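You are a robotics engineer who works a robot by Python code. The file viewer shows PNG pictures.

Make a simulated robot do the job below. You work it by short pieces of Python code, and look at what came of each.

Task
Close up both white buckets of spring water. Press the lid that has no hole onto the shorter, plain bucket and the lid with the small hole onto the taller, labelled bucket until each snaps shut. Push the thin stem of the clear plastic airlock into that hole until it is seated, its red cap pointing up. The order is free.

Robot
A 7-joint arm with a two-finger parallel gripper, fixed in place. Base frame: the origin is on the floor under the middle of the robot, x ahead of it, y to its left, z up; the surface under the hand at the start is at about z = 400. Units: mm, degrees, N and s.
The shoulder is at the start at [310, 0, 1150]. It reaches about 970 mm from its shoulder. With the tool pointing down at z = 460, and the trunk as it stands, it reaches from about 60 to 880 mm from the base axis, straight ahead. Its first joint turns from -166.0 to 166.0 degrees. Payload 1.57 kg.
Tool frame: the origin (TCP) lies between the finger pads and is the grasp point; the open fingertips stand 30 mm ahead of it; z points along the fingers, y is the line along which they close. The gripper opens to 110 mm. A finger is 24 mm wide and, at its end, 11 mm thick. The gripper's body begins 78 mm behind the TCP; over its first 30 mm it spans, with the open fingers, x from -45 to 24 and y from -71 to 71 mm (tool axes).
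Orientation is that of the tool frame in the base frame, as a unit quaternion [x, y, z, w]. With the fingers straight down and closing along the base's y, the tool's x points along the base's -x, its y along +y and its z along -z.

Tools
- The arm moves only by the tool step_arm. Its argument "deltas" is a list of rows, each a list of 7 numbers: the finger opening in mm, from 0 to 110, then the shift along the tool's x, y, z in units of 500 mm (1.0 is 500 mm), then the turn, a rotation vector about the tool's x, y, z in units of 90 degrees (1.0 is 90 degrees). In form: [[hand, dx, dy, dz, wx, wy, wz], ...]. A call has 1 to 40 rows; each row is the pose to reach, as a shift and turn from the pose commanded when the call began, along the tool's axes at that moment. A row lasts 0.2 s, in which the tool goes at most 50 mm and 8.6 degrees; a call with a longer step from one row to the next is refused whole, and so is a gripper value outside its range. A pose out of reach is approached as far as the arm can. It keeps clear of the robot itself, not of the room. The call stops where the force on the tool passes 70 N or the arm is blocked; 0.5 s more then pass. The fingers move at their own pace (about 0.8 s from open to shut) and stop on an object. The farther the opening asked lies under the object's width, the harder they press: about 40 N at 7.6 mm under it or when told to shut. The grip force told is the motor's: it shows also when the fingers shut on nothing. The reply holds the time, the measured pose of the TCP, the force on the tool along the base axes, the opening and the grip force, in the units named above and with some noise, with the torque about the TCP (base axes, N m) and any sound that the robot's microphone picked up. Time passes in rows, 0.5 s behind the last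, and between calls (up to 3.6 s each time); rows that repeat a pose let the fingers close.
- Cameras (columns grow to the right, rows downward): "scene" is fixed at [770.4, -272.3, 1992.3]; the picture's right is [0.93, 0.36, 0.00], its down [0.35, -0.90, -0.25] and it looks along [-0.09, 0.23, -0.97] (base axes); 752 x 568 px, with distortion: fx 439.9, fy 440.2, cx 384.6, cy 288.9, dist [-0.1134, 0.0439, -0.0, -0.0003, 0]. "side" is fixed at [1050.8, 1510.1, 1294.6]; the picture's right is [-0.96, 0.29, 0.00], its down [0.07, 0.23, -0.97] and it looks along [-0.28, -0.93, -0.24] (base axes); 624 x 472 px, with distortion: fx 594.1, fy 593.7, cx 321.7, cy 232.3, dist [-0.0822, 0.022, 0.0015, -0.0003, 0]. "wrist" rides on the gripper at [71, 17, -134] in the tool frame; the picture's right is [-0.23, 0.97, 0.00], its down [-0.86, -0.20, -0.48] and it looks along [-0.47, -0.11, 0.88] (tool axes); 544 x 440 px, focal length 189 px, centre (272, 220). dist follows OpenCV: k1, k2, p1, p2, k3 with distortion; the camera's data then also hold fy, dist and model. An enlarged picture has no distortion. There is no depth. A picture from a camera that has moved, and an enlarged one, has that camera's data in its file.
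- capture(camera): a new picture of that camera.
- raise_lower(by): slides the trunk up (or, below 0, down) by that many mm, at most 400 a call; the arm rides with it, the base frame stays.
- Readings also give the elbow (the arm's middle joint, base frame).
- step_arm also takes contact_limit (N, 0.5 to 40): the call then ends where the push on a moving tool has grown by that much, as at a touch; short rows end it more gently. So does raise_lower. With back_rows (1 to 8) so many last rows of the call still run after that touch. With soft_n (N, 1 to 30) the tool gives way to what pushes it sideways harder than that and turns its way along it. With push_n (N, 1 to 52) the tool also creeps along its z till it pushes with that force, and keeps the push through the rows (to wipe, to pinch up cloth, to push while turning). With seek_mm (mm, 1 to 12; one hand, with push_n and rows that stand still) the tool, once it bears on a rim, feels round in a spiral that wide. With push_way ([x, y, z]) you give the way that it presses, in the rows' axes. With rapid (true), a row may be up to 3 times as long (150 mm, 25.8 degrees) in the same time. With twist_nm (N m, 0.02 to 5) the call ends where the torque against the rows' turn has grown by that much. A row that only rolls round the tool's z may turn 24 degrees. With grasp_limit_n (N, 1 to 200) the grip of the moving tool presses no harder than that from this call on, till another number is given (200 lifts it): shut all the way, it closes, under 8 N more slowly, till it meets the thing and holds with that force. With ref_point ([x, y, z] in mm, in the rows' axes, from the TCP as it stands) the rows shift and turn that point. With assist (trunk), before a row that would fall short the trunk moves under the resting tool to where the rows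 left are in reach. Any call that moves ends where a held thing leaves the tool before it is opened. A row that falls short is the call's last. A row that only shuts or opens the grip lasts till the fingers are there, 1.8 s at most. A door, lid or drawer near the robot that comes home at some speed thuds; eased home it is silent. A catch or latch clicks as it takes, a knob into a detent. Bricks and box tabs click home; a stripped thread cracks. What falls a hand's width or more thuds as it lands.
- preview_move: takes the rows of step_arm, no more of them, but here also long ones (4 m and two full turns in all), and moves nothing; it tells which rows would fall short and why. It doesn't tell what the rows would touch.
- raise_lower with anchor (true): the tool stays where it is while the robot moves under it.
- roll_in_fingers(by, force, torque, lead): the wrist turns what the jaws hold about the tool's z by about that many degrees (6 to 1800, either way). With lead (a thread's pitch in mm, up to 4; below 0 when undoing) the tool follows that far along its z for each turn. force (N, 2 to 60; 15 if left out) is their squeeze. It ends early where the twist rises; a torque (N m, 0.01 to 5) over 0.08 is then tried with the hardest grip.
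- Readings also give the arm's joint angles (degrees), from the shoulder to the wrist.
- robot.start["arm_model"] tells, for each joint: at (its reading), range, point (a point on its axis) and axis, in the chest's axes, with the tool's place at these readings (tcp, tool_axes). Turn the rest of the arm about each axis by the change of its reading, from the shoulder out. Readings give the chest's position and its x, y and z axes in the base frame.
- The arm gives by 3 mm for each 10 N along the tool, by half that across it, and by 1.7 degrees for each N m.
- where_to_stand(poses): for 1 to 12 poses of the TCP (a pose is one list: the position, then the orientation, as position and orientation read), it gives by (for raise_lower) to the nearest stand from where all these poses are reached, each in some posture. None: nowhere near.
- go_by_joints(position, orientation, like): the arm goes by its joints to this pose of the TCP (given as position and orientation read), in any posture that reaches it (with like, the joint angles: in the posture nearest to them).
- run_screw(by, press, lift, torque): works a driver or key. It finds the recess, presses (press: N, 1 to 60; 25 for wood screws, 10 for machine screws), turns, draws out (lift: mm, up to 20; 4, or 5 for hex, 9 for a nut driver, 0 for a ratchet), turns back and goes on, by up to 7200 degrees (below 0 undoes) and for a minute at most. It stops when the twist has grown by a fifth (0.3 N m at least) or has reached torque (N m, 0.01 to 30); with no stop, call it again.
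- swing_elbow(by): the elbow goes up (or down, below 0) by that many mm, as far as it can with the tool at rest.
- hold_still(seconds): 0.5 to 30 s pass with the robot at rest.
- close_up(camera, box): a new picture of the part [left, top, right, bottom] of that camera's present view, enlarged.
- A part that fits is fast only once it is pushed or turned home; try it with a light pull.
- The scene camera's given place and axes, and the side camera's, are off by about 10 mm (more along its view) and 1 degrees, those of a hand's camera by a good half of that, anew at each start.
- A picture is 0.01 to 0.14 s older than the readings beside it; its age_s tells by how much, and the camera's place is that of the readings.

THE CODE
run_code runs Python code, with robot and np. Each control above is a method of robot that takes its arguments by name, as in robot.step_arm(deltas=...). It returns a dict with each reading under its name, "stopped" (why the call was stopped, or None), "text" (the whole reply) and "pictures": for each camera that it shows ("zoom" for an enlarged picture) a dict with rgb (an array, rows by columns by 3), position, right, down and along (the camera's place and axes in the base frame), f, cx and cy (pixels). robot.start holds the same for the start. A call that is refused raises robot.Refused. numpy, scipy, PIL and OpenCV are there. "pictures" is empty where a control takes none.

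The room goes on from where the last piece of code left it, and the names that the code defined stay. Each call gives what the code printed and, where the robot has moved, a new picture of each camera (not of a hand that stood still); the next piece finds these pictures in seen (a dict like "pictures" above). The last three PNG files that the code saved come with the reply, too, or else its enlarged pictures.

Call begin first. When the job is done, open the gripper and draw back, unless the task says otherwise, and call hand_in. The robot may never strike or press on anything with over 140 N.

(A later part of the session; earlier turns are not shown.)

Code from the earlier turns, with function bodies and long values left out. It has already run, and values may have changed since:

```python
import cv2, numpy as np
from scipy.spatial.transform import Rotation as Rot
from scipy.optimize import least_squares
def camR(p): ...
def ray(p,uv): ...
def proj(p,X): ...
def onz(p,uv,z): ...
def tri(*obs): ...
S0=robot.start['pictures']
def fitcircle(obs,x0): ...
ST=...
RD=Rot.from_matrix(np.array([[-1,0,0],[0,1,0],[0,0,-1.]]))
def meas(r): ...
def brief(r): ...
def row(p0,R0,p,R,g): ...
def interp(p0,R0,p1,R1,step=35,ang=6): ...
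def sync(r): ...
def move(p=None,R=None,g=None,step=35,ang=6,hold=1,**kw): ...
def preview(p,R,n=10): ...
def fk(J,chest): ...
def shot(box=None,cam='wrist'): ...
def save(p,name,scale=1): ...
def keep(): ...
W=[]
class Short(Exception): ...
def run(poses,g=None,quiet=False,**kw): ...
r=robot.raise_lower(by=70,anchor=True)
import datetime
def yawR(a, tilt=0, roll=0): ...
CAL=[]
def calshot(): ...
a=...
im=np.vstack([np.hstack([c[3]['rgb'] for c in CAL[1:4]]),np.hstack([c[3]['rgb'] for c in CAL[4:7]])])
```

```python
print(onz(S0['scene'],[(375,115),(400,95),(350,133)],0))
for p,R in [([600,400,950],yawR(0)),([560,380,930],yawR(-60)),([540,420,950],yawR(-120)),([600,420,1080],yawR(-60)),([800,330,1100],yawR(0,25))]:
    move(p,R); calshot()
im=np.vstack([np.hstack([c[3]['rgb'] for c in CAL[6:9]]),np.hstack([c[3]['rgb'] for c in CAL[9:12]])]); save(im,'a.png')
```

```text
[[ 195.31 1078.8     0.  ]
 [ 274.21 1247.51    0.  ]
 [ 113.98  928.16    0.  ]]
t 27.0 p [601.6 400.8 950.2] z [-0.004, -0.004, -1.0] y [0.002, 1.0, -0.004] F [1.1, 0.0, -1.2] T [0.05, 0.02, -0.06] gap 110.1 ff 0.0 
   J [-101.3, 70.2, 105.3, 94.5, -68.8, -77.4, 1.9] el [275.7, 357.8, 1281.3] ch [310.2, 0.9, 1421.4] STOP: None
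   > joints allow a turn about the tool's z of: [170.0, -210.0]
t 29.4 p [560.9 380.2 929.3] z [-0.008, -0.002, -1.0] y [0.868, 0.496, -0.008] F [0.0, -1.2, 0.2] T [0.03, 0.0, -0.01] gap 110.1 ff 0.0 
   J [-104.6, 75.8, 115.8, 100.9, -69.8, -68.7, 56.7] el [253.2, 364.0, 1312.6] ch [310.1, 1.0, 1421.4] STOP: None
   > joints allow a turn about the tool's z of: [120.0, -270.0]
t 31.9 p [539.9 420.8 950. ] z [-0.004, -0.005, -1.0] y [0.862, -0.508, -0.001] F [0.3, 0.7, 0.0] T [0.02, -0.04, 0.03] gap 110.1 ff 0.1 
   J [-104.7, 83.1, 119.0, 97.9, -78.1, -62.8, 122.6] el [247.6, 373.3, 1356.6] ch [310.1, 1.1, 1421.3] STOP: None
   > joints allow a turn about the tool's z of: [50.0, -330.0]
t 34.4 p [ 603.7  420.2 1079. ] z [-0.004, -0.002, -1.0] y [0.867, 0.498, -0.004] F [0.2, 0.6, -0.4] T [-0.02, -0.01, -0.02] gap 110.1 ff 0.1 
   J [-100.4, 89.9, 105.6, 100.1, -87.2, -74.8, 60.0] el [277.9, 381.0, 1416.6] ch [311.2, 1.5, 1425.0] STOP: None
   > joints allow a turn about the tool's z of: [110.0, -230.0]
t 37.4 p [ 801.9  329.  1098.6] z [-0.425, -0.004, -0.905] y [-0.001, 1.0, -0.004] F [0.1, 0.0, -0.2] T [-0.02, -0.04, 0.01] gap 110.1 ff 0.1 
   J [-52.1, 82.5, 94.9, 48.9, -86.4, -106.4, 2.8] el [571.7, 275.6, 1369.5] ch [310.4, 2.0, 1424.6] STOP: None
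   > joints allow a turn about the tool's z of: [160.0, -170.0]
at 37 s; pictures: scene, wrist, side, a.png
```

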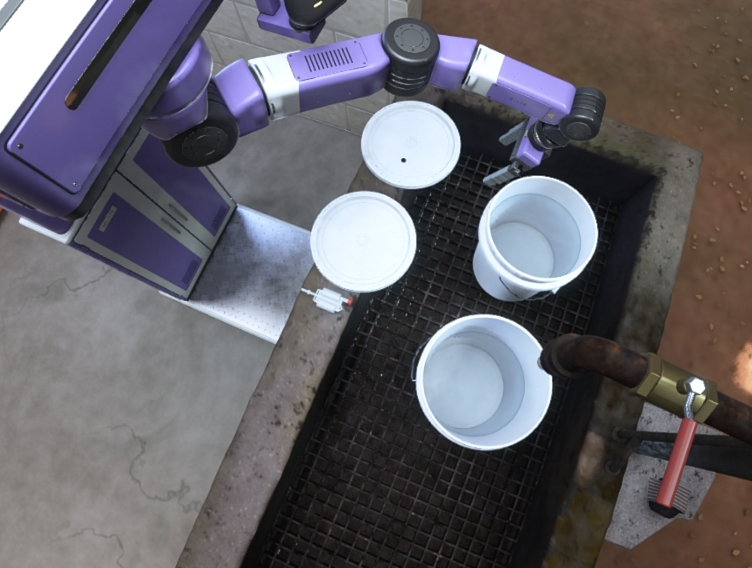

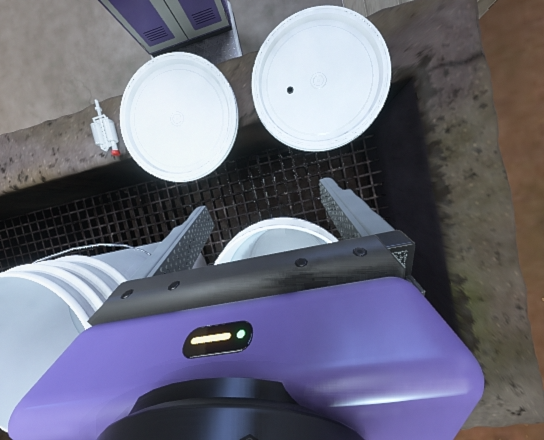

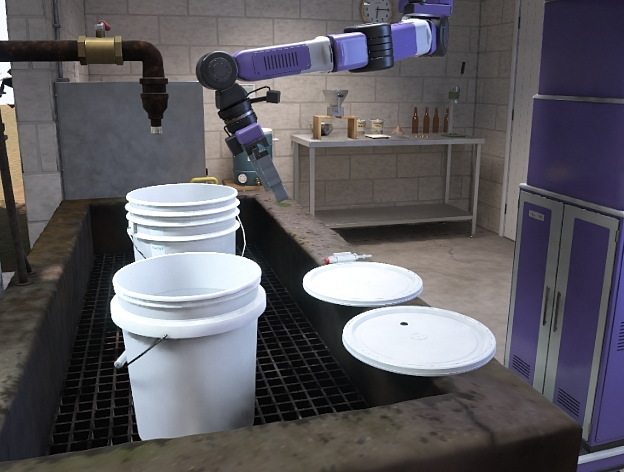

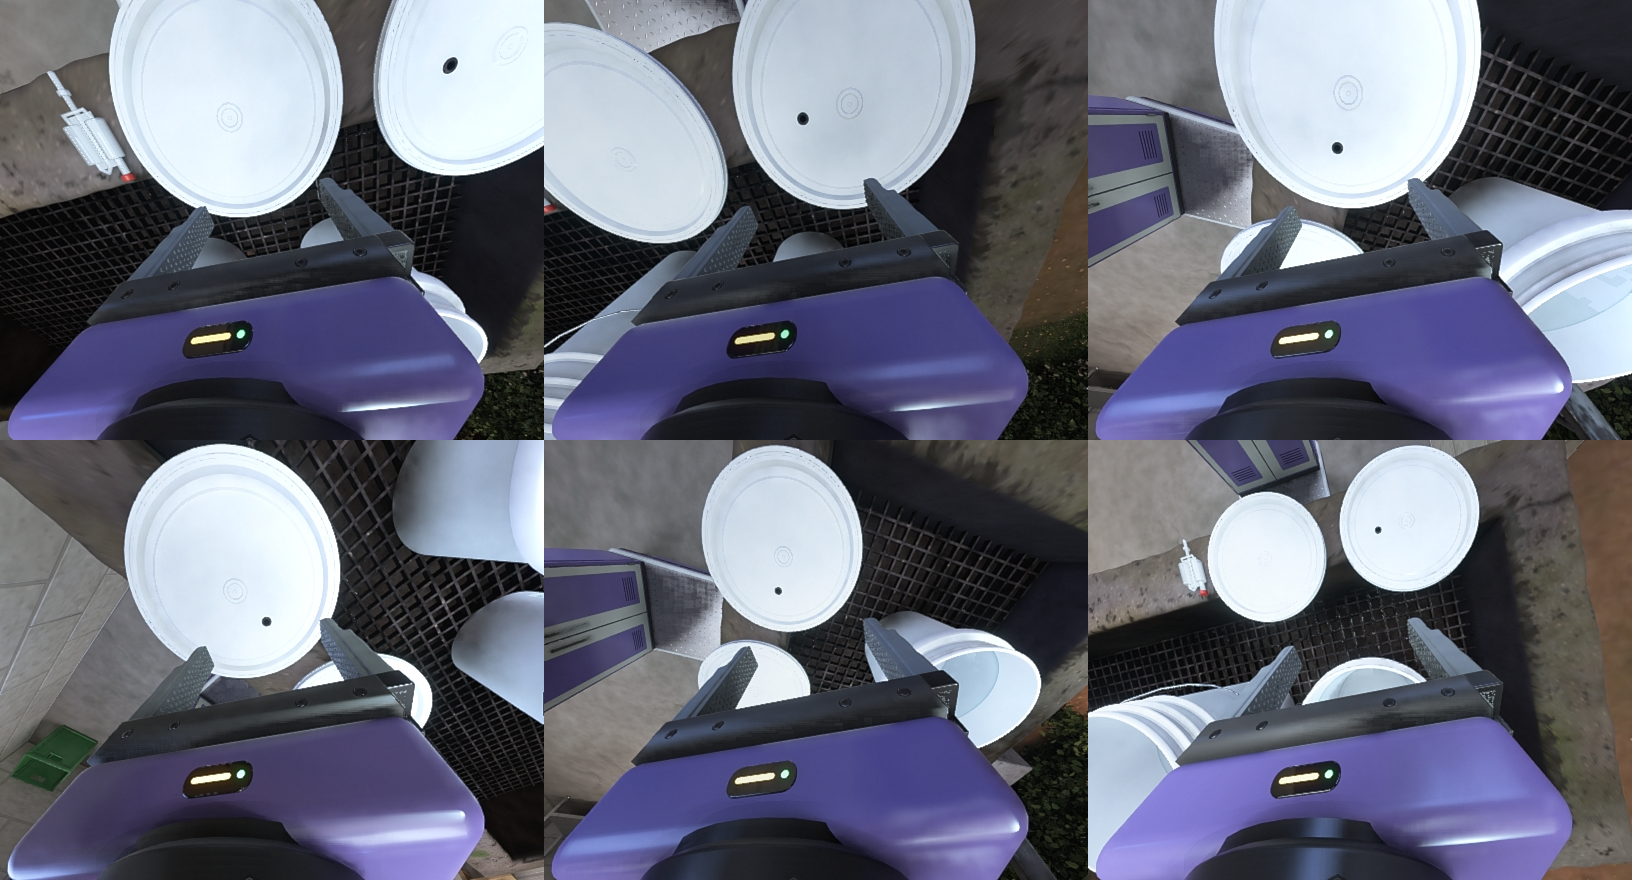

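```python
for p,R in [([850,300,1120],yawR(0,-35)),([760,200,1080],yawR(15,-55)),([740,0,1170],yawR(-25,-50)),([760,-140,1180],yawR(0,-45))]:
    move(p,R); calshot()
im=np.vstack([np.hstack([c[3]['rgb'] for c in CAL[12:14]]),np.hstack([c[3]['rgb'] for c in CAL[14:16]])]); save(im,'a.png')
```

```text
t 40.0 p [ 851.4  299.3 1118.7] z [0.574, -0.004, -0.819] y [0.003, 1.0, -0.003] F [-0.4, -0.6, 0.0] T [0.0, -0.02, -0.03] gap 110.1 ff 0.1 
   J [-85.5, 70.8, 88.6, 102.4, -61.4, -61.7, -17.8] el [377.5, 356.8, 1299.6] ch [310.6, 2.4, 1422.2] STOP: None
   > joints allow a turn about the tool's z of: [70.0, -190.0]
t 41.6 p [ 761.6  198.5 1079.7] z [0.791, 0.208, -0.575] y [-0.255, 0.967, -0.0] F [0.2, -0.5, -0.5] T [-0.03, 0.01, 0.02] gap 110.1 ff 0.0 
   J [-109.1, 45.9, 110.4, 132.4, -9.1, -63.8, -42.8] el [253.4, 262.0, 1151.5] ch [310.3, 1.8, 1423.5] STOP: None
   > joints allow a turn about the tool's z of: [100.0, -170.0]
t 43.6 p [ 741.9   -0.5 1169.2] z [0.69, -0.325, -0.646] y [0.422, 0.907, -0.005] F [-1.2, -0.1, 1.2] T [-0.02, 0.0, 0.0] gap 110.1 ff 0.1 
   J [-87.4, 61.7, 99.9, 145.0, -39.7, -64.5, -33.2] el [363.5, 331.1, 1240.3] ch [310.5, 1.9, 1426.8] STOP: None
   > joints allow a turn about the tool's z of: [60.0, -180.0]
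t 44.5 p [ 746.1  -30.5 1172.1] z [0.708, -0.257, -0.658] y [0.338, 0.941, -0.005] F [0.2, -0.4, -0.3] T [-0.02, -0.02, -0.02] gap 110.1 ff 0.2 
   J [-78.8, 57.5, 98.0, 146.7, -31.5, -76.2, -42.7] el [406.1, 307.3, 1219.7] ch [310.5, 1.8, 1426.8] STOP: None
   > out of reach, approached as far as the arm can: row 2 (row 2: joint 4 at its end (1 is at the shoulder); short by 26.0 mm and 5.0 degrees)
   > joints allow a turn about the tool's z of: [60.0, -170.0]
Traceback (most recent call last):
  File "code10", line 3, in <module>
    move(p,R); calshot()
    ~~~~^^^^^
  File "code4", line 38, in move
    return run(ps+[ps[-1]]*hold,g,**kw)
  File "code7", line 12, in run
    sync(r); brief(r); raise Short('fell short')
                       ^^^^^^^^^^^^^^^^^^^^^^^^^
Short: fell short
at 44 s; pictures: scene, wrist, side, 100_zoom.png, 101_zoom.png, 102_zoom.png
```

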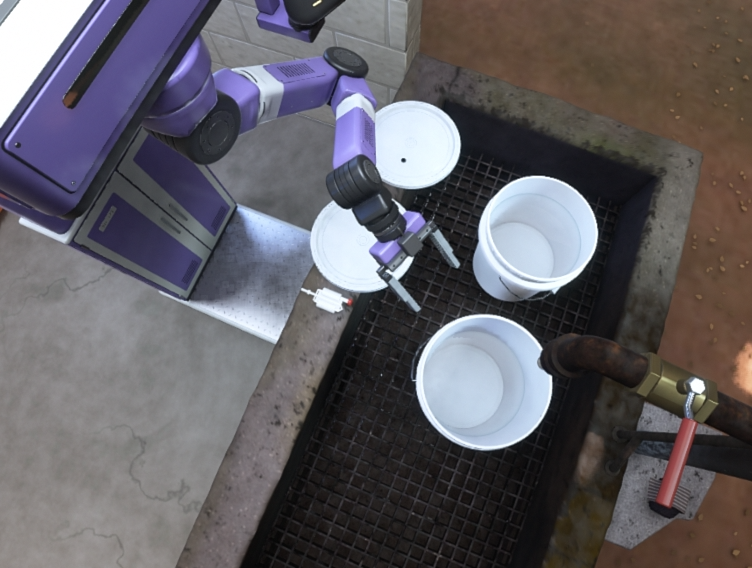

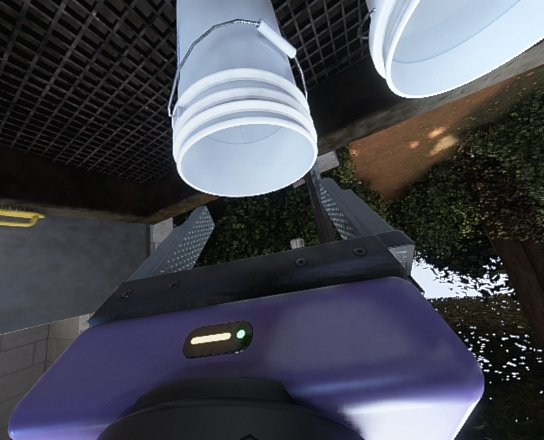

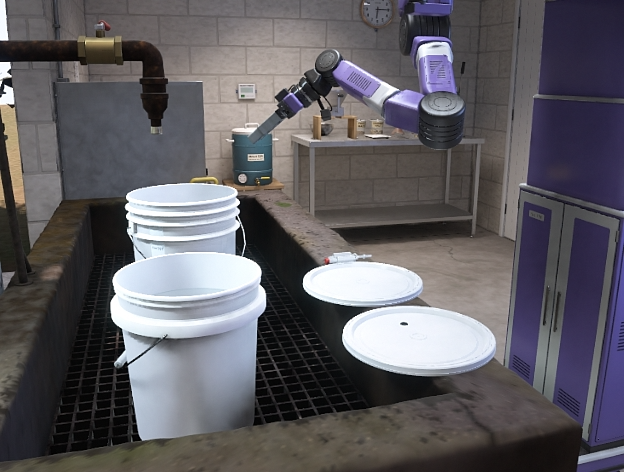

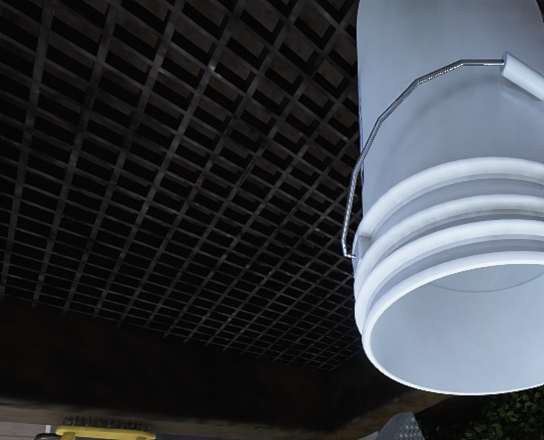

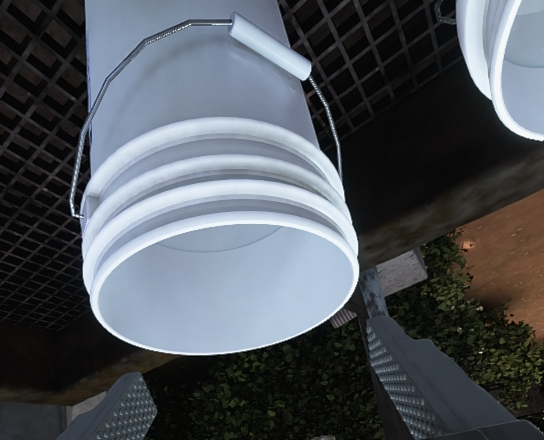

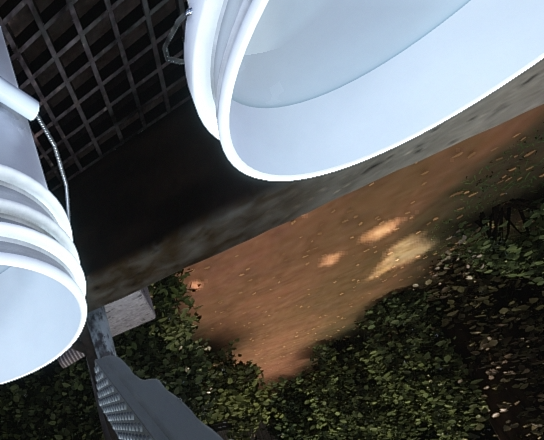

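```python
calshot()
for p,R in [([830,-60,1170],yawR(-15,-35)),([850,-200,1150],yawR(0,-25))]:
    move(p,R); calshot()
im=np.vstack([np.hstack([c[3]['rgb'] for c in CAL[12:15]]),np.hstack([c[3]['rgb'] for c in CAL[15:18]])]); save(im,'a.png')
```

```text
t 45.6 p [ 831.7  -60.2 1170.4] z [0.55, -0.151, -0.822] y [0.264, 0.965, -0.0] F [0.1, 0.9, -1.0] T [-0.02, 0.0, 0.0] gap 110.1 ff 0.0 
   J [-54.8, 64.3, 83.4, 127.0, -45.5, -87.5, -48.0] el [538.5, 260.6, 1262.2] ch [310.7, 1.6, 1427.2] STOP: None
   > joints allow a turn about the tool's z of: [70.0, -170.0]
t 47.6 p [ 852.4 -200.9 1148.6] z [0.42, -0.004, -0.908] y [0.003, 1.0, -0.003] F [0.2, -0.1, 0.5] T [-0.04, 0.04, 0.0] gap 110.1 ff 0.1 
   J [-24.3, 65.6, 77.6, 108.2, -44.8, -101.5, -71.3] el [642.9, 110.1, 1277.3] ch [311.5, 0.1, 1425.9] STOP: None
   > joints allow a turn about the tool's z of: [270.0, -120.0]
at 48 s; pictures: scene, wrist, side, a.png
```

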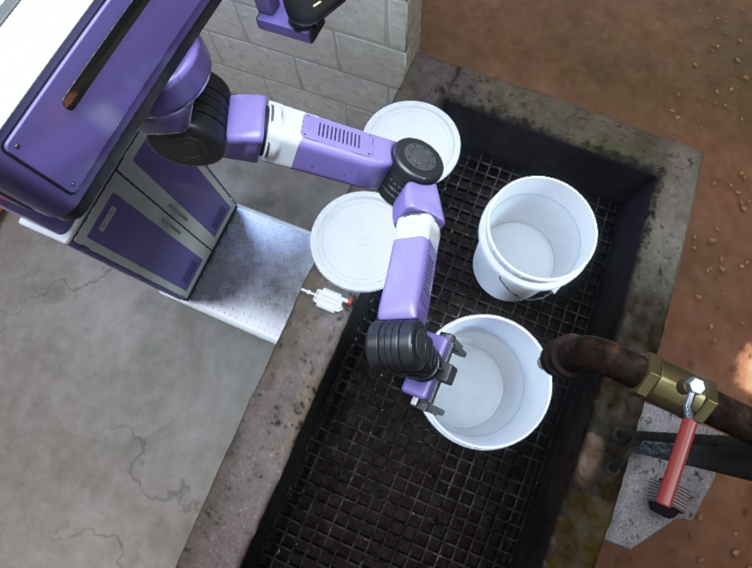

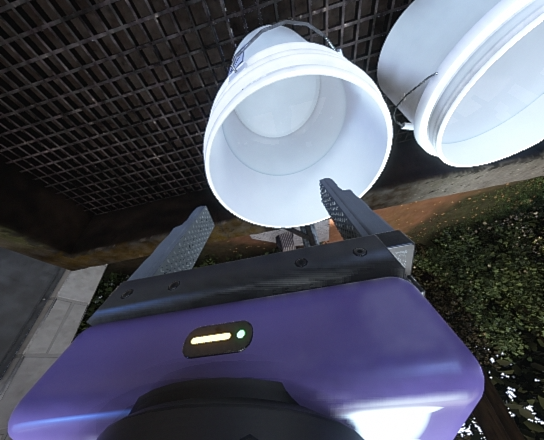

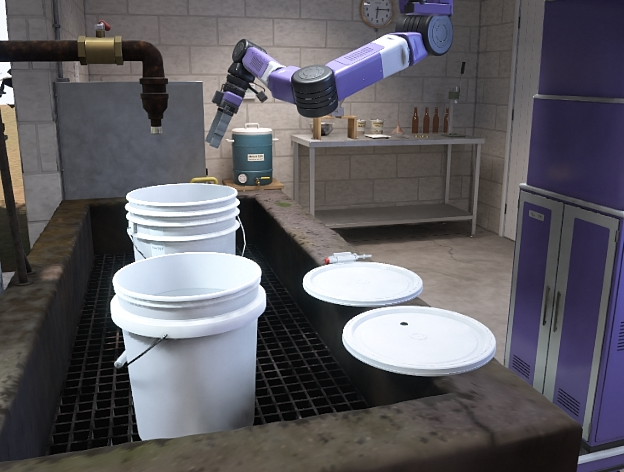

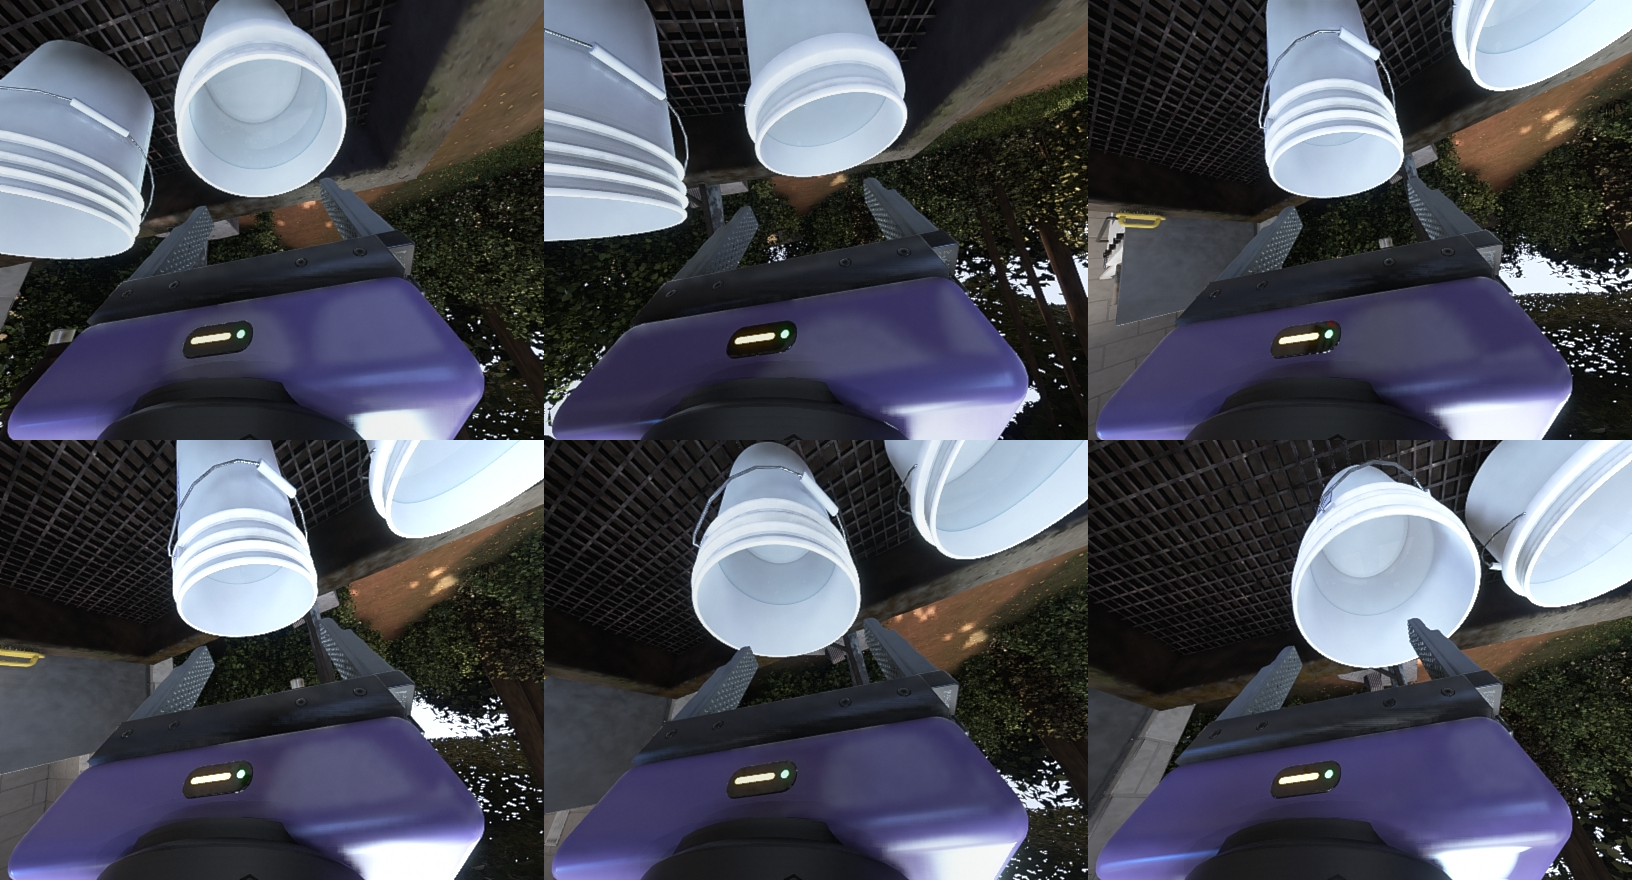

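```python
for c in CAL[:3]:
    for p in c: print(p['position'],p['along'].tolist(),p['f'],p['cx'],p['cy'],p['rgb'].shape)
PT={'hole':tri((CAL[6][3],(450,65)),(CAL[7][3],(259,118)),(CAL[8][3],(249,148)),(CAL[9][3],(266,181)),(CAL[11][3],(290,90))),
 'hc':tri((CAL[6][3],(511,45)),(CAL[7][3],(305,103)),(CAL[8][3],(260,93)),(CAL[9][3],(235,151)),(CAL[11][3],(319,81))),
 'pc':tri((CAL[0][3],(410,134)),(CAL[1][3],(379,196)),(CAL[3][3],(208,112)),(CAL[4][3],(242,190)),(CAL[6][3],(230,117))),
 'red':tri((CAL[0][3],(284,194)),(CAL[1][3],(260,169)),(CAL[2][3],(241,186)),(CAL[6][3],(128,177)))}
print(PT)
def rect(p,c,half,res,z=None):
    n=int(2*half/res); xs=(np.arange(n)-(n-1)/2)*res
    X,Y=np.meshgrid(xs,xs)
    P=np.c_[c[0]+X.ravel(),c[1]-Y.ravel(),np.full(n*n,c[2])]
    uv=proj(p,P).astype(np.float32)
    return cv2.remap(np.ascontiguousarray(p['rgb']),uv[:,0].reshape(n,n),uv[:,1].reshape(n,n),cv2.INTER_CUBIC)
def best(c,X,m=15):
    b=None
    for p in c[:3]:
        u,v=proj(p,X)[0]; 
        if (np.array(X)-p['position'])@p['along']<=0: continue
        d=min(u,v,544-u,440-v)
        if d>m and (b is None or d>b[0]): b=(d,p)
    return None if b is None else b[1]
rows_=[]
for k in PT:
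    t=[]
    for c in CAL[:12]:
        p=best(c,PT[k][0])
        if p is None: t.append(np.zeros((120,120,3),np.uint8)); continue
        im=rect(p,PT[k][0],24,0.4).astype(float)
        lo,hi=np.percentile(im,[1,99]); t.append(np.clip((im-lo)/(hi-lo+1e-6)*255,0,255).astype(np.uint8))
    rows_.append(np.hstack(t))
save(np.vstack(rows_),'a.png')
```

```text
[ 448.8  -74.6 1064.6] [0.4651, -0.1086, -0.8786] 377.6 544.0 440.0 (440, 544, 3)
[ 448.8  -74.6 1064.6] [0.4651, -0.1086, -0.8786] 377.6 272.0 400.0 (440, 544, 3)
[ 448.8  -74.6 1064.6] [0.4651, -0.1086, -0.8786] 377.6 0.0 440.0 (440, 544, 3)
[ 448.8  -74.6 1064.6] [0.4651, -0.1086, -0.8786] 188.8 272.0 220.0 (440, 544, 3)
[ 494.9  -91.4 1064.1] [0.4243, 0.2122, -0.8803] 377.6 544.0 440.0 (440, 544, 3)
[ 494.9  -91.4 1064.1] [0.4243, 0.2122, -0.8803] 377.6 272.0 400.0 (440, 544, 3)
[ 494.9  -91.4 1064.1] [0.4243, 0.2122, -0.8803] 377.6 0.0 440.0 (440, 544, 3)
[ 494.9  -91.4 1064.1] [0.4243, 0.2122, -0.8803] 188.8 272.0 220.0 (440, 544, 3)
[ 542.4   22.1 1053.5] [0.2492, -0.4082, -0.8782] 377.6 544.0 440.0 (440, 544, 3)
[ 542.4   22.1 1053.5] [0.2492, -0.4082, -0.8782] 377.6 272.0 400.0 (440, 544, 3)
[ 542.4   22.1 1053.5] [0.2492, -0.4082, -0.8782] 377.6 0.0 440.0 (440, 544, 3)
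[ 542.4   22.1 1053.5] [0.2492, -0.4082, -0.8782] 188.8 272.0 220.0 (440, 544, 3)
{'hole': (array([521.4 , 403.28, 773.96]), array([2.66, 7.53, 3.63, 9.59, 2.94])), 'hc': (array([519.16, 471.68, 774.49]), array([1.18, 7.93, 3.23, 8.36, 1.49])), 'pc': (array([512.23, 113.86, 777.14]), array([5.48, 4.38, 7.15, 8.1 , 6.96])), 'red': (array([556.08, -78.36, 786.88]), array([2.09, 4.7 , 6.45, 2.78]))}
at 48 s; pictures: a.png
```

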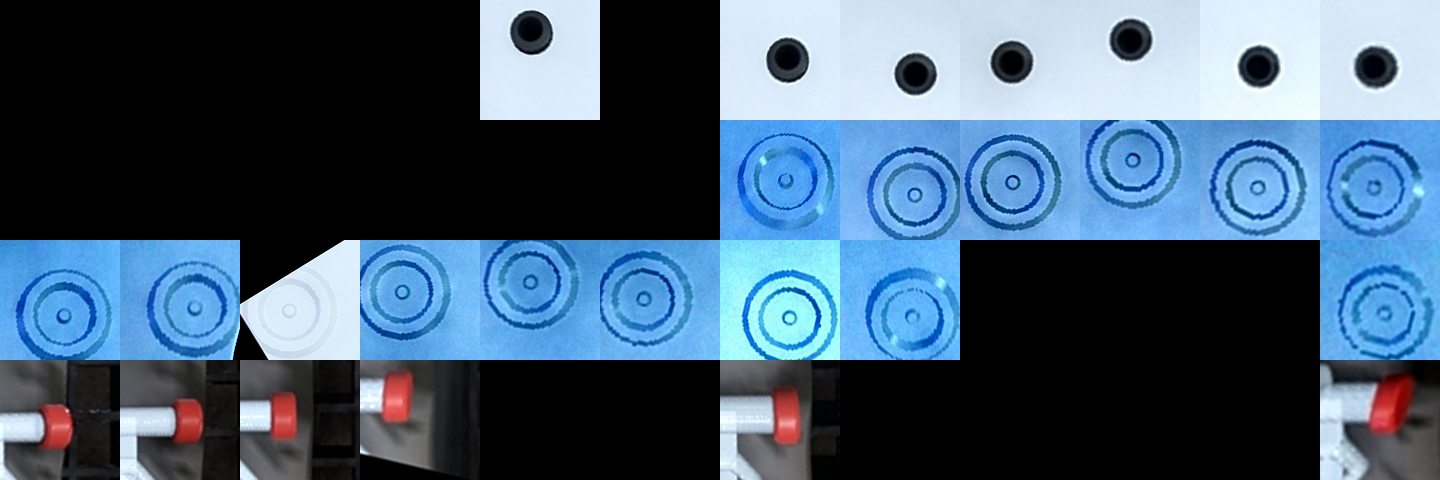

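```python
from scipy import ndimage as ndi
def rect(p,c,half,res):
    n=int(2*half/res); xs=(np.arange(n)-(n-1)/2)*res
    X,Y=np.meshgrid(xs,xs)
    P=np.c_[c[0]+X.ravel(),c[1]-Y.ravel(),np.full(n*n,c[2])]
    uv=(proj(p,P)-0.5).astype(np.float32)
    return cv2.remap(np.ascontiguousarray(p['rgb']),uv[:,0].reshape(n,n),uv[:,1].reshape(n,n),cv2.INTER_CUBIC,borderMode=cv2.BORDER_REPLICATE)
def rect2w(c,half,res,ij):
    n=int(2*half/res); return np.array([c[0]+(ij[0]-(n-1)/2)*res,c[1]-(ij[1]-(n-1)/2)*res,c[2]])
OBS=[];dbg=[]
for k in PT:
    t=[]
    for i,c in enumerate(CAL[:12]):
        p=best(c,PT[k][0])
        if p is None: t.append(np.zeros((140,140,3),np.uint8)); continue
        im=rect(p,PT[k][0],35,0.5); g=im.astype(float).mean(2)
        if k=='hole':
            m=g<110; lab,n=ndi.label(m); s=ndi.sum(m,lab,range(1,n+1)); cy,cx=ndi.center_of_mass(lab==np.argmax(s)+1)
        elif k=='red':
            f=im.astype(float); m=(f[...,0]>1.6*f[...,1])&(f[...,0]>110); cy,cx=ndi.center_of_mass(m)
        else:
            d=np.clip(ndi.median_filter(g,11)-ndi.gaussian_filter(g,0.7),0,8)
            yy,xx=np.mgrid[-44:45,-44:45]; rr=np.hypot(xx,yy)*0.5
            T=np.exp(-(rr-2.7)**2/1.0)*3+np.exp(-(rr-11.8)**2/1.5)+np.exp(-(rr-18.5)**2/1.5)
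            cc=cv2.filter2D(d,-1,T-T.mean()); cc[:35]=0;cc[-35:]=0;cc[:,:35]=0;cc[:,-35:]=0
            cy,cx=np.unravel_index(np.argmax(cc),cc.shape)
            w=np.clip(cc[cy-3:cy+4,cx-3:cx+4]-0.7*cc[cy,cx],0,None); a,b=ndi.center_of_mass(w); cy+=a-3;cx+=b-3
        X=rect2w(PT[k][0],35,0.5,(cx,cy)); uv=proj(p,X)[0]
        OBS.append((k,i,p,uv))
        f=im.astype(float); lo,hi=np.percentile(f,[1,99]); v=np.clip((f-lo)/(hi-lo+1e-6)*255,0,255).astype(np.uint8)
        cv2.drawMarker(v,(int(round(cx)),int(round(cy))),(255,255,0),cv2.MARKER_CROSS,9); t.append(v)
    dbg.append(np.hstack(t))
save(np.vstack(dbg),'a.png')
def corr(p,h,e=None):
    q=dict(p); M=camR(p); U,_,Vt=np.linalg.svd(M); M=U@Vt
    q['position']=np.array(p['position'],float)+np.array(h[:3])@M
    M2=Rot.from_rotvec(h[3:6],degrees=True).as_matrix()@M
    if e is not None:
        q['position']=q['position']+e[:3]; M2=M2@Rot.from_rotvec(e[3:6],degrees=True).as_matrix().T
    q['right'],q['down'],q['along']=M2
    if len(h)>6:
        q['f']=p['f']*(1+h[6]/100)
    return q
keys=list(PT)
def res(x):
    h=x[:6];P=x[6:18].reshape(4,3);r=[]
    for k,i,p,uv in OBS:
        r+=list((proj(corr(p,h),P[keys.index(k)])[0]-uv)*(0.3 if k=='red' else 1))
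    return np.r_[r,h[:3]/8,h[3:]/0.8]
s=least_squares(res,np.r_[np.zeros(6),np.concatenate([PT[k][0] for k in keys])])
print(s.x[:6],s.x[6:].reshape(4,3),np.std(s.fun[:-6]))
print(np.sqrt(np.diag(np.linalg.inv(s.jac.T@s.jac))))
for (k,i,p,uv),r in zip(OBS,s.fun[:-6].reshape(-1,2)): print(k,i,r)
```

```text
[ 11.79   7.98 -11.43  -0.66   0.72  -0.2 ] [[527.39 407.63 792.84]
 [525.58 474.62 793.58]
 [515.57 115.84 792.  ]
 [556.44 -71.94 797.37]] 0.7058060373844429
[0.66 2.12 1.84 0.22 0.08 0.07 0.33 0.39 2.69 0.4  0.4  2.74 0.31 0.29 2.48 1.14 1.52 3.66]
hole 4 [-0.63  0.25]
hole 6 [-0.39  0.33]
hole 7 [-0.08 -1.25]
hole 8 [0.73 0.03]
hole 9 [ 0.91 -0.46]
hole 10 [-0.55 -0.4 ]
hole 11 [-0.57  0.42]
hc 6 [0.46 1.07]
hc 7 [ 0.24 -1.3 ]
hc 8 [-0.01  0.05]
hc 9 [0.22 0.23]
hc 10 [-0.28 -0.16]
hc 11 [-0.7   0.68]
pc 0 [ 1.91 -0.62]
pc 1 [-0.95  1.35]
pc 2 [-1.18 -0.03]
pc 3 [1.27 1.8 ]
pc 4 [-0.62 -0.25]
pc 5 [ 0.06 -1.19]
pc 6 [-0.87 -0.75]
pc 7 [1.   0.51]
pc 11 [-0.3  -0.25]
red 0 [ 0.11 -0.23]
red 1 [-0.47  0.33]
red 2 [ 0.1  -0.17]
red 3 [0.54 0.01]
red 6 [-0.05 -0.56]
red 11 [-0.14 -0.39]
at 48 s; pictures: a.png
```

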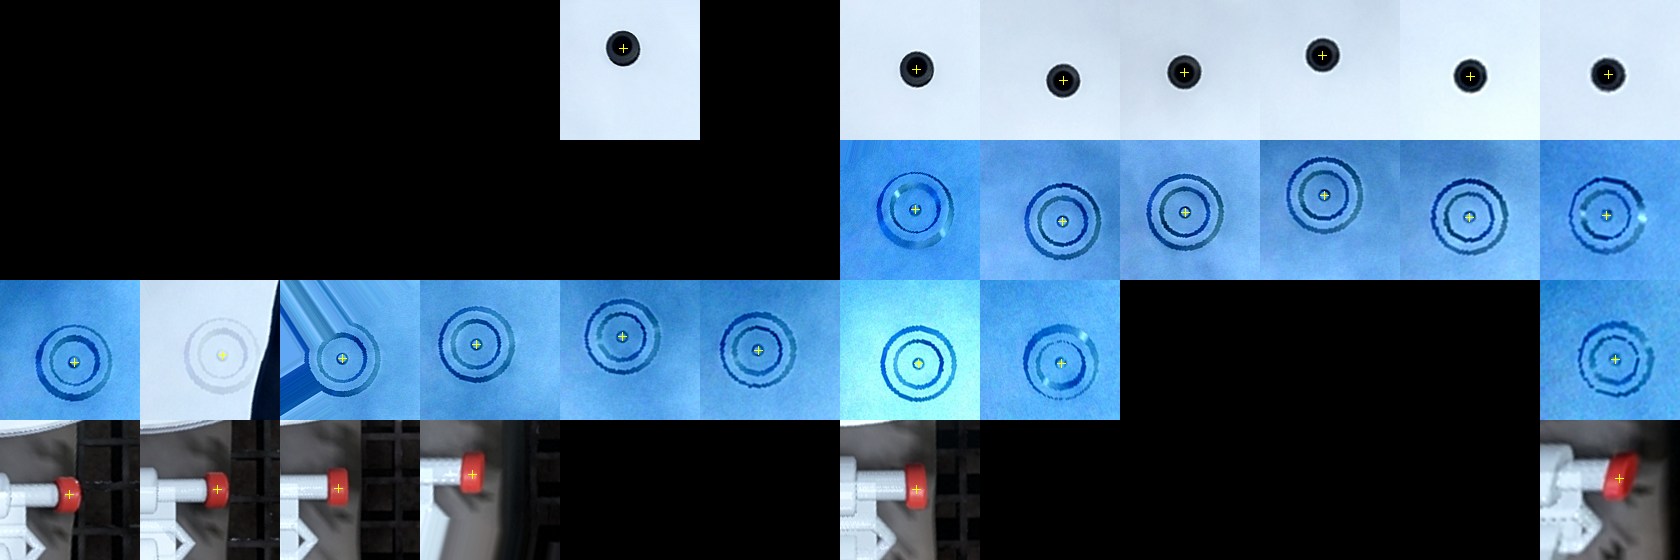

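```python
H=s.x[:6].copy()
p=shot([170,150,370,300]); q=corr(p,H)
def draw(p,P,col=(255,0,0),im=None,sc=1,r=1):
    if im is None:
        im=np.ascontiguousarray(p['rgb']).copy()
        if sc!=1: im=cv2.resize(im,None,fx=sc,fy=sc,interpolation=cv2.INTER_CUBIC)
    P=np.atleast_2d(P); ok=(P-p['position'])@p['along']>1
    for u,v in proj(p,P[ok])*sc-0.5:
        if abs(u)<1e4 and abs(v)<1e4: cv2.circle(im,(int(round(u*16)),int(round(v*16))),int(r*16),col,-1,cv2.LINE_AA,4)
    return im
F=np.array([[x,y,z] for x in(-12,12) for y in(-66,-55,55,66) for z in (30,)]+[[x,y,z] for x in(-12,12) for y in(-55,55) for z in (20,10,0,-10)],float)
FW=p['tp']+p['tR'].apply(F)
im=draw(q,FW,sc=2,r=2); im=draw(p,FW,(0,255,0),im,sc=2,r=2); save(im,'a.png')
a=shot([330,295,434,374],'side'); save(a,'b.png',1.5)
a=shot([410,300,514,379],'side'); save(a,'c.png',1.5)
```

```text
at 48 s; pictures: a.png, b.png, c.png
```

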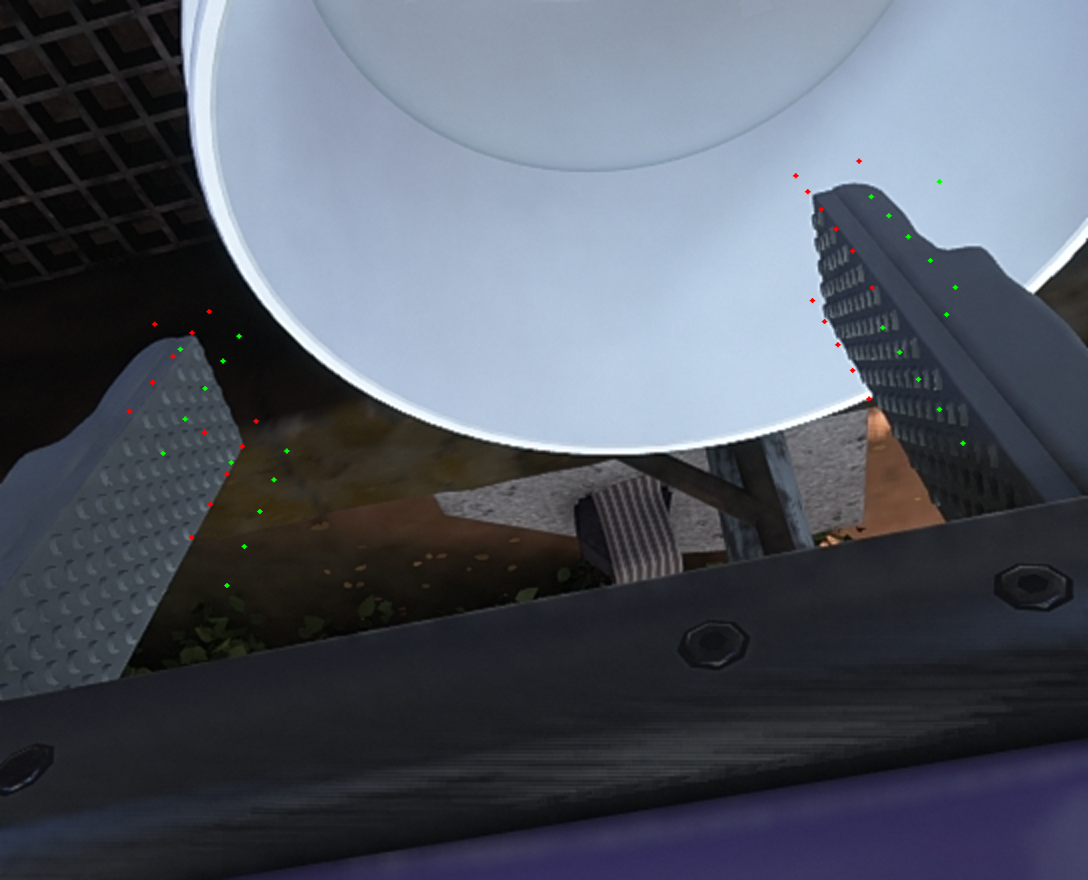

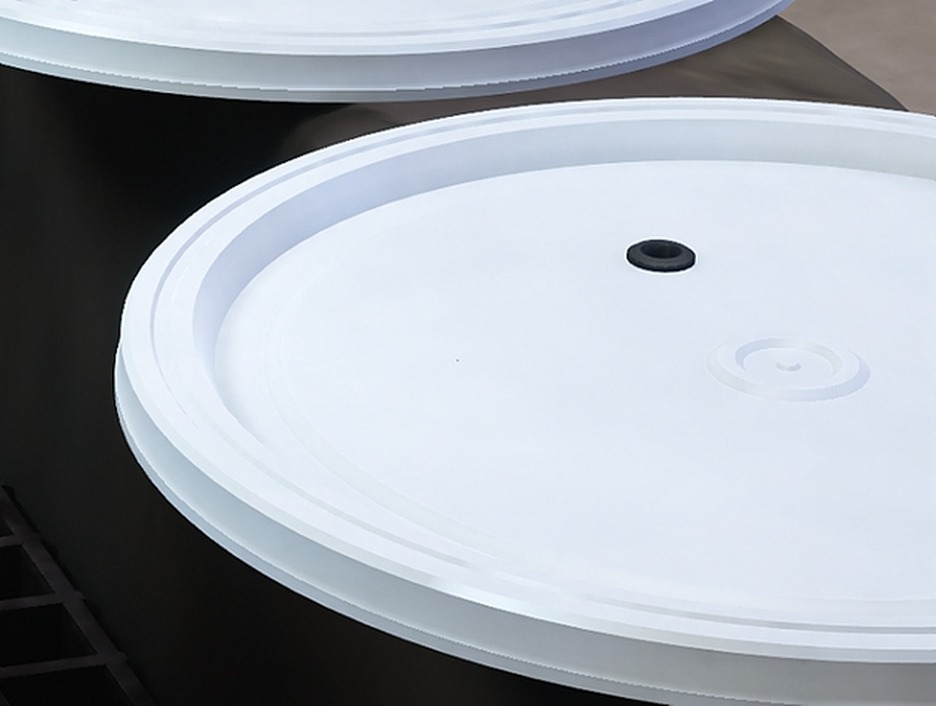

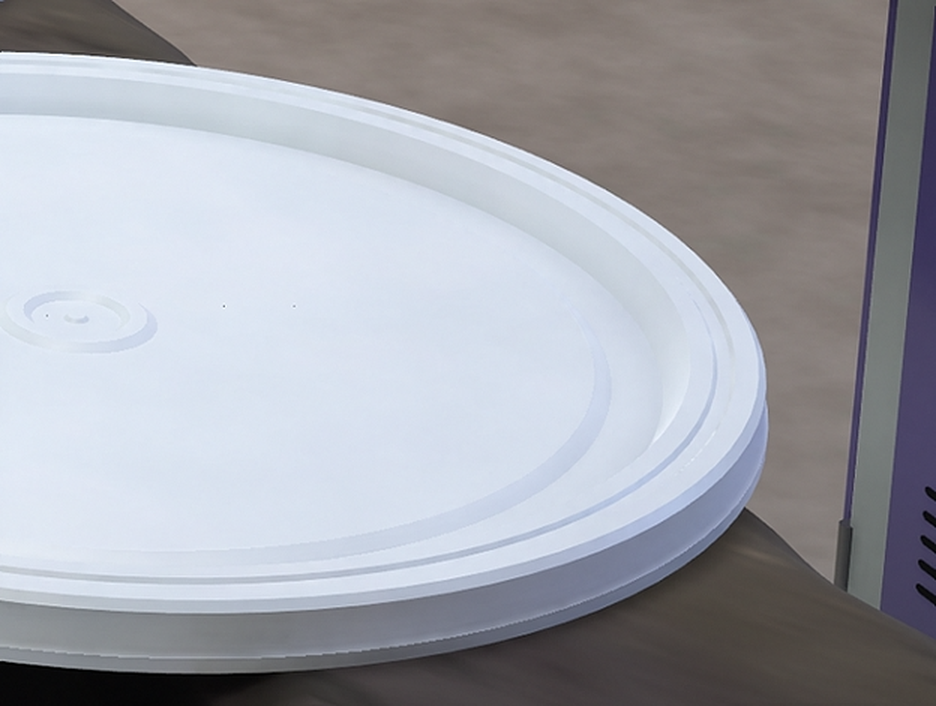

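```python
def circ(c,r,n=180,a0=0,a1=360):
    a=np.radians(np.linspace(a0,a1,n,endpoint=False)); return np.c_[c[0]+r*np.cos(a),c[1]+r*np.sin(a),np.full(n,c[2])]
# rough rims by hand
def cw(i): return corr(CAL[i][3],H)
print(fitcircle([(cw(12),[(178,125),(262,54),(345,120),(262,197)]),(cw(13),[(211,150),(300,90),(363,115),(260,177)])],[970,290,920,145]))
print(fitcircle([(cw(14),[(178,165),(260,127),(316,155),(230,197)]),(cw(17),[(208,165),(305,70),(393,130),(280,228)]),(cw(16),[(151,160),(240,98),(316,155),(240,217)])],[940,-150,1000,145]))
save(np.hstack([CAL[12][1]['rgb'],CAL[13][1]['rgb']]),'a.png',1.6)
save(np.hstack([CAL[16][1]['rgb'],CAL[17][1]['rgb']]),'b.png',1.6)
```

```text
(array([977.98, 295.02, 907.1 , 155.04]), np.float64(1.2840858106308732))
(array([ 953.64, -155.83,  996.05,  154.42]), np.float64(3.360006440721271))
at 48 s; pictures: a.png, b.png
```

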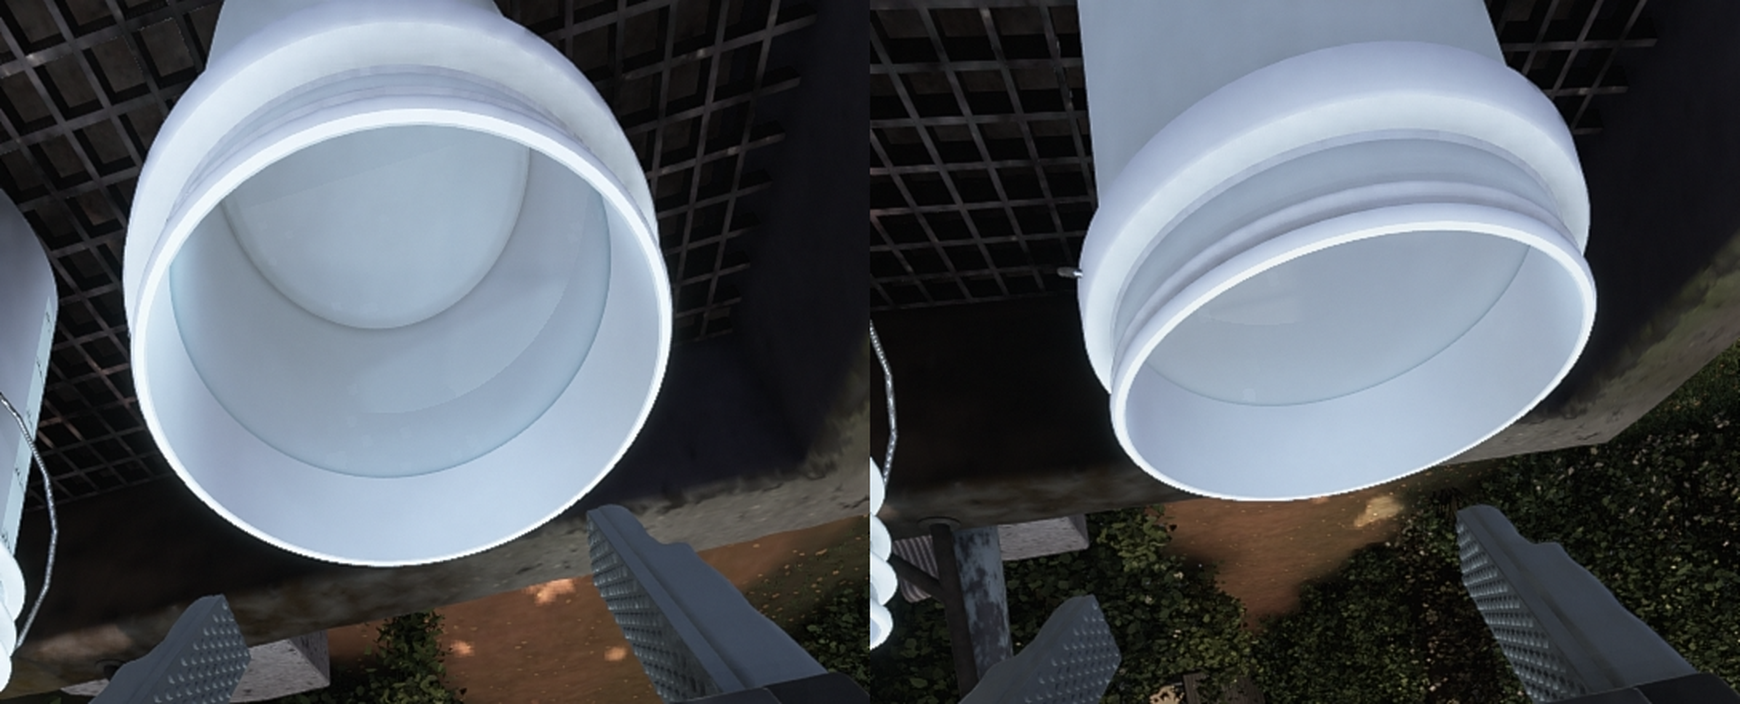

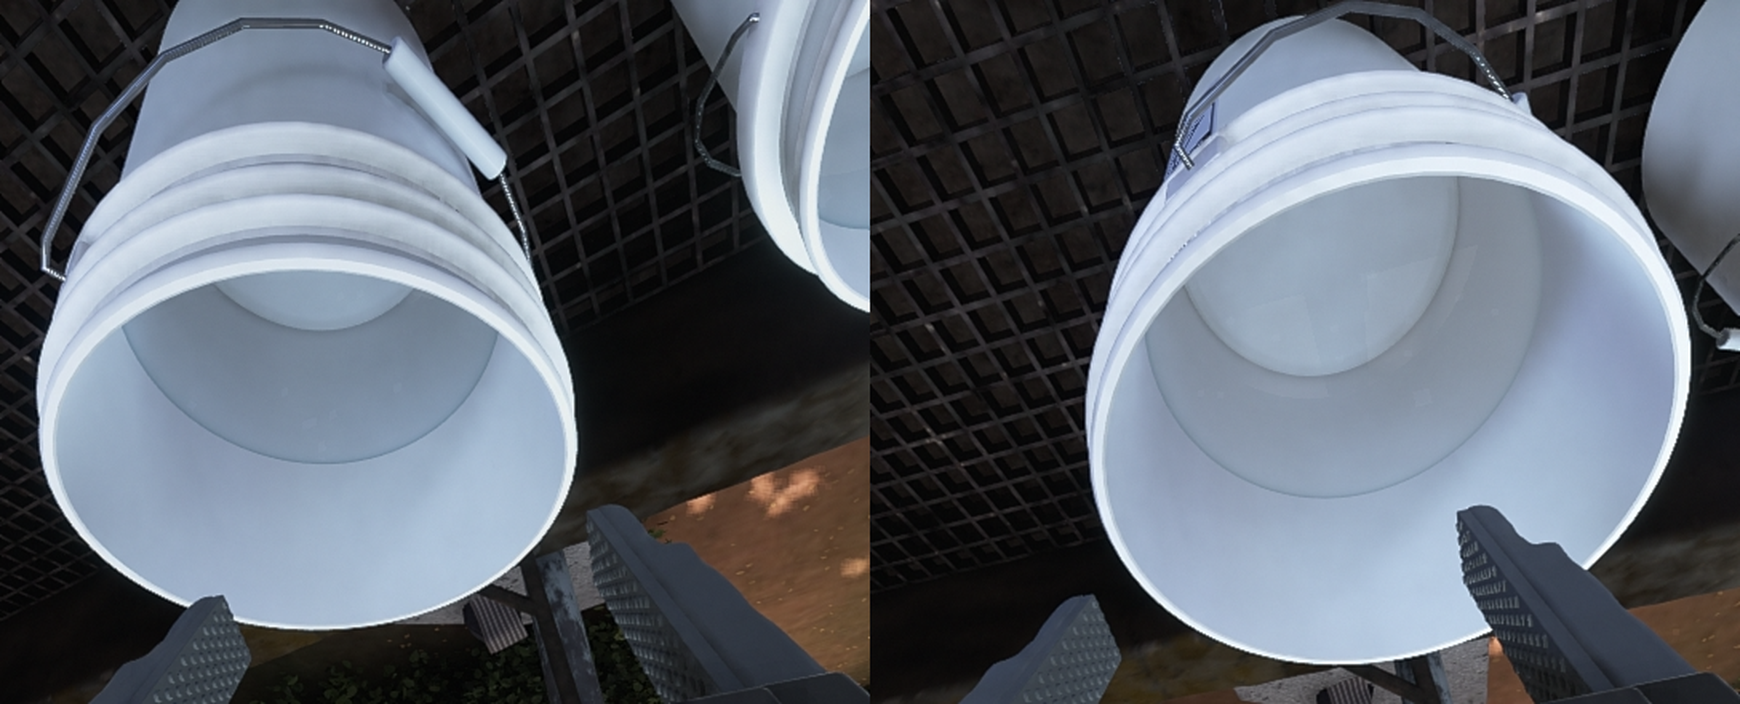

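```python
def gray(p):
    if '_g' not in p: p['_g']=np.asarray(p['rgb']).astype(np.float32).mean(2)
    return p['_g']
def samp(p,q,P):
    uv=proj(q,P)-0.5
    return ndi.map_coordinates(gray(p),[uv[:,1],uv[:,0]],order=1,cval=np.nan)
def edges(p,q,c,r,sign,w=8,thr=12,n=180,R3=None,mask=True,angs=None):
    out=[]
    ts=np.arange(-w,w+.01,0.2)
    for a in (np.radians(np.linspace(0,360,n,endpoint=False)) if angs is None else np.radians(angs)):
        e=np.array([np.cos(a),np.sin(a),0])
        if R3 is not None: e=R3.apply(e)
        P=np.array(c)[None]+(r+ts)[:,None]*e
        if ((P-q['position'])@q['along']).min()<20: continue
        g=samp(p,q,P)
        if np.isnan(g).any(): continue
        uv=proj(q,P); pxmm=np.linalg.norm(uv[-1]-uv[0])/(2*w)
        if mask and ingrip(p,uv[len(uv)//2]): continue
        sg=max(0.7/pxmm/0.2,1)
        d=ndi.gaussian_filter1d(g,sg,order=1,mode='nearest')*sign/0.2/pxmm
        k=np.argmax(d)
        if d[k]<thr or k<2 or k>len(d)-3: continue
        out.append((uv[k],np.degrees(a),d[k]))
    return out
from matplotlib.path import Path
GP=Path([(0,440),(0,390),(84,318),(125,272),(196,200),(210,200),(220,226),(200,262),(334,236),(314,200),(314,174),(336,172),(358,192),(395,226),(420,238),(424,280),(492,365),(492,440)])
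def ingrip(p,uv):
    if p.get('cam')!='wrist': return False
    n=(np.array(uv)-[p['cx'],p['cy']])/p['f']*188.8+[272,220]
    return GP.contains_point(n)
OBJ={'S':[977.98,295.02,907.1,149.],'T':[953.64,-155.83,996.05,148.],'P':[515.6,115.8,805,157],'Hl':[525.6,474.6,805,157]}
# look at radial profiles
import matplotlib; matplotlib.use('Agg'); import matplotlib.pyplot as plt
def unwrap(p,q,c,r0,r1,R3=None):
    a=np.radians(np.arange(0,360,0.25)); rs=np.arange(r0,r1,0.25)
    A,Rr=np.meshgrid(a,rs); E=np.c_[(Rr*np.cos(A)).ravel(),(Rr*np.sin(A)).ravel(),np.zeros(A.size)]
    if R3 is not None: E=R3.apply(E)
    P=np.array(c[:3])+E
    uv=(proj(q,P)-0.5).astype(np.float32)
    return cv2.remap(np.ascontiguousarray(p['rgb']),uv[:,0].reshape(A.shape),uv[:,1].reshape(A.shape),cv2.INTER_CUBIC)
ims=[unwrap(CAL[i][1],corr(CAL[i][1],H),OBJ[k],135,170) for k,i in [('S',12),('S',13),('T',16),('T',17),('P',4),('P',5),('Hl',9),('Hl',10)]]
save(np.vstack(ims),'a.png')
```

```text
Traceback (most recent call last):
  File "code16", line 26, in <module>
    from matplotlib.path import Path
ModuleNotFoundError: No module named 'matplotlib'
at 48 s; pictures: none, as the robot has not moved
```

```python
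GP=np.array([(0,440),(0,390),(84,318),(125,272),(196,200),(210,200),(220,226),(200,262),(334,236),(314,200),(314,174),(336,172),(358,192),(395,226),(420,238),(424,280),(492,365),(492,440)],np.float32)
def ingrip(p,uv):
    if p.get('cam')!='wrist': return False
    n=(np.array(uv)-[p['cx'],p['cy']])/p['f']*188.8+[272,220]
    return cv2.pointPolygonTest(GP,(float(n[0]),float(n[1])),False)>=0
OBJ={'S':[977.98,295.02,907.1,149.],'T':[953.64,-155.83,996.05,148.],'P':[515.6,115.8,805,157],'Hl':[525.6,474.6,805,157]}
def unwrap(p,q,c,r0,r1,R3=None):
    a=np.radians(np.arange(0,360,0.25)); rs=np.arange(r0,r1,0.25)
    A,Rr=np.meshgrid(a,rs); E=np.c_[(Rr*np.cos(A)).ravel(),(Rr*np.sin(A)).ravel(),np.zeros(A.size)]
    if R3 is not None: E=R3.apply(E)
    P=np.array(c[:3])+E
    uv=(proj(q,P)-0.5).astype(np.float32)
    return cv2.remap(np.ascontiguousarray(p['rgb']),uv[:,0].reshape(A.shape),uv[:,1].reshape(A.shape),cv2.INTER_CUBIC)
ims=[unwrap(CAL[i][1],corr(CAL[i][1],H),OBJ[k],135,170) for k,i in [('S',12),('S',13),('T',16),('T',17),('P',4),('P',5),('Hl',9),('Hl',10)]]
save(np.vstack(ims),'a.png')
```

```text
at 48 s; pictures: a.png
```

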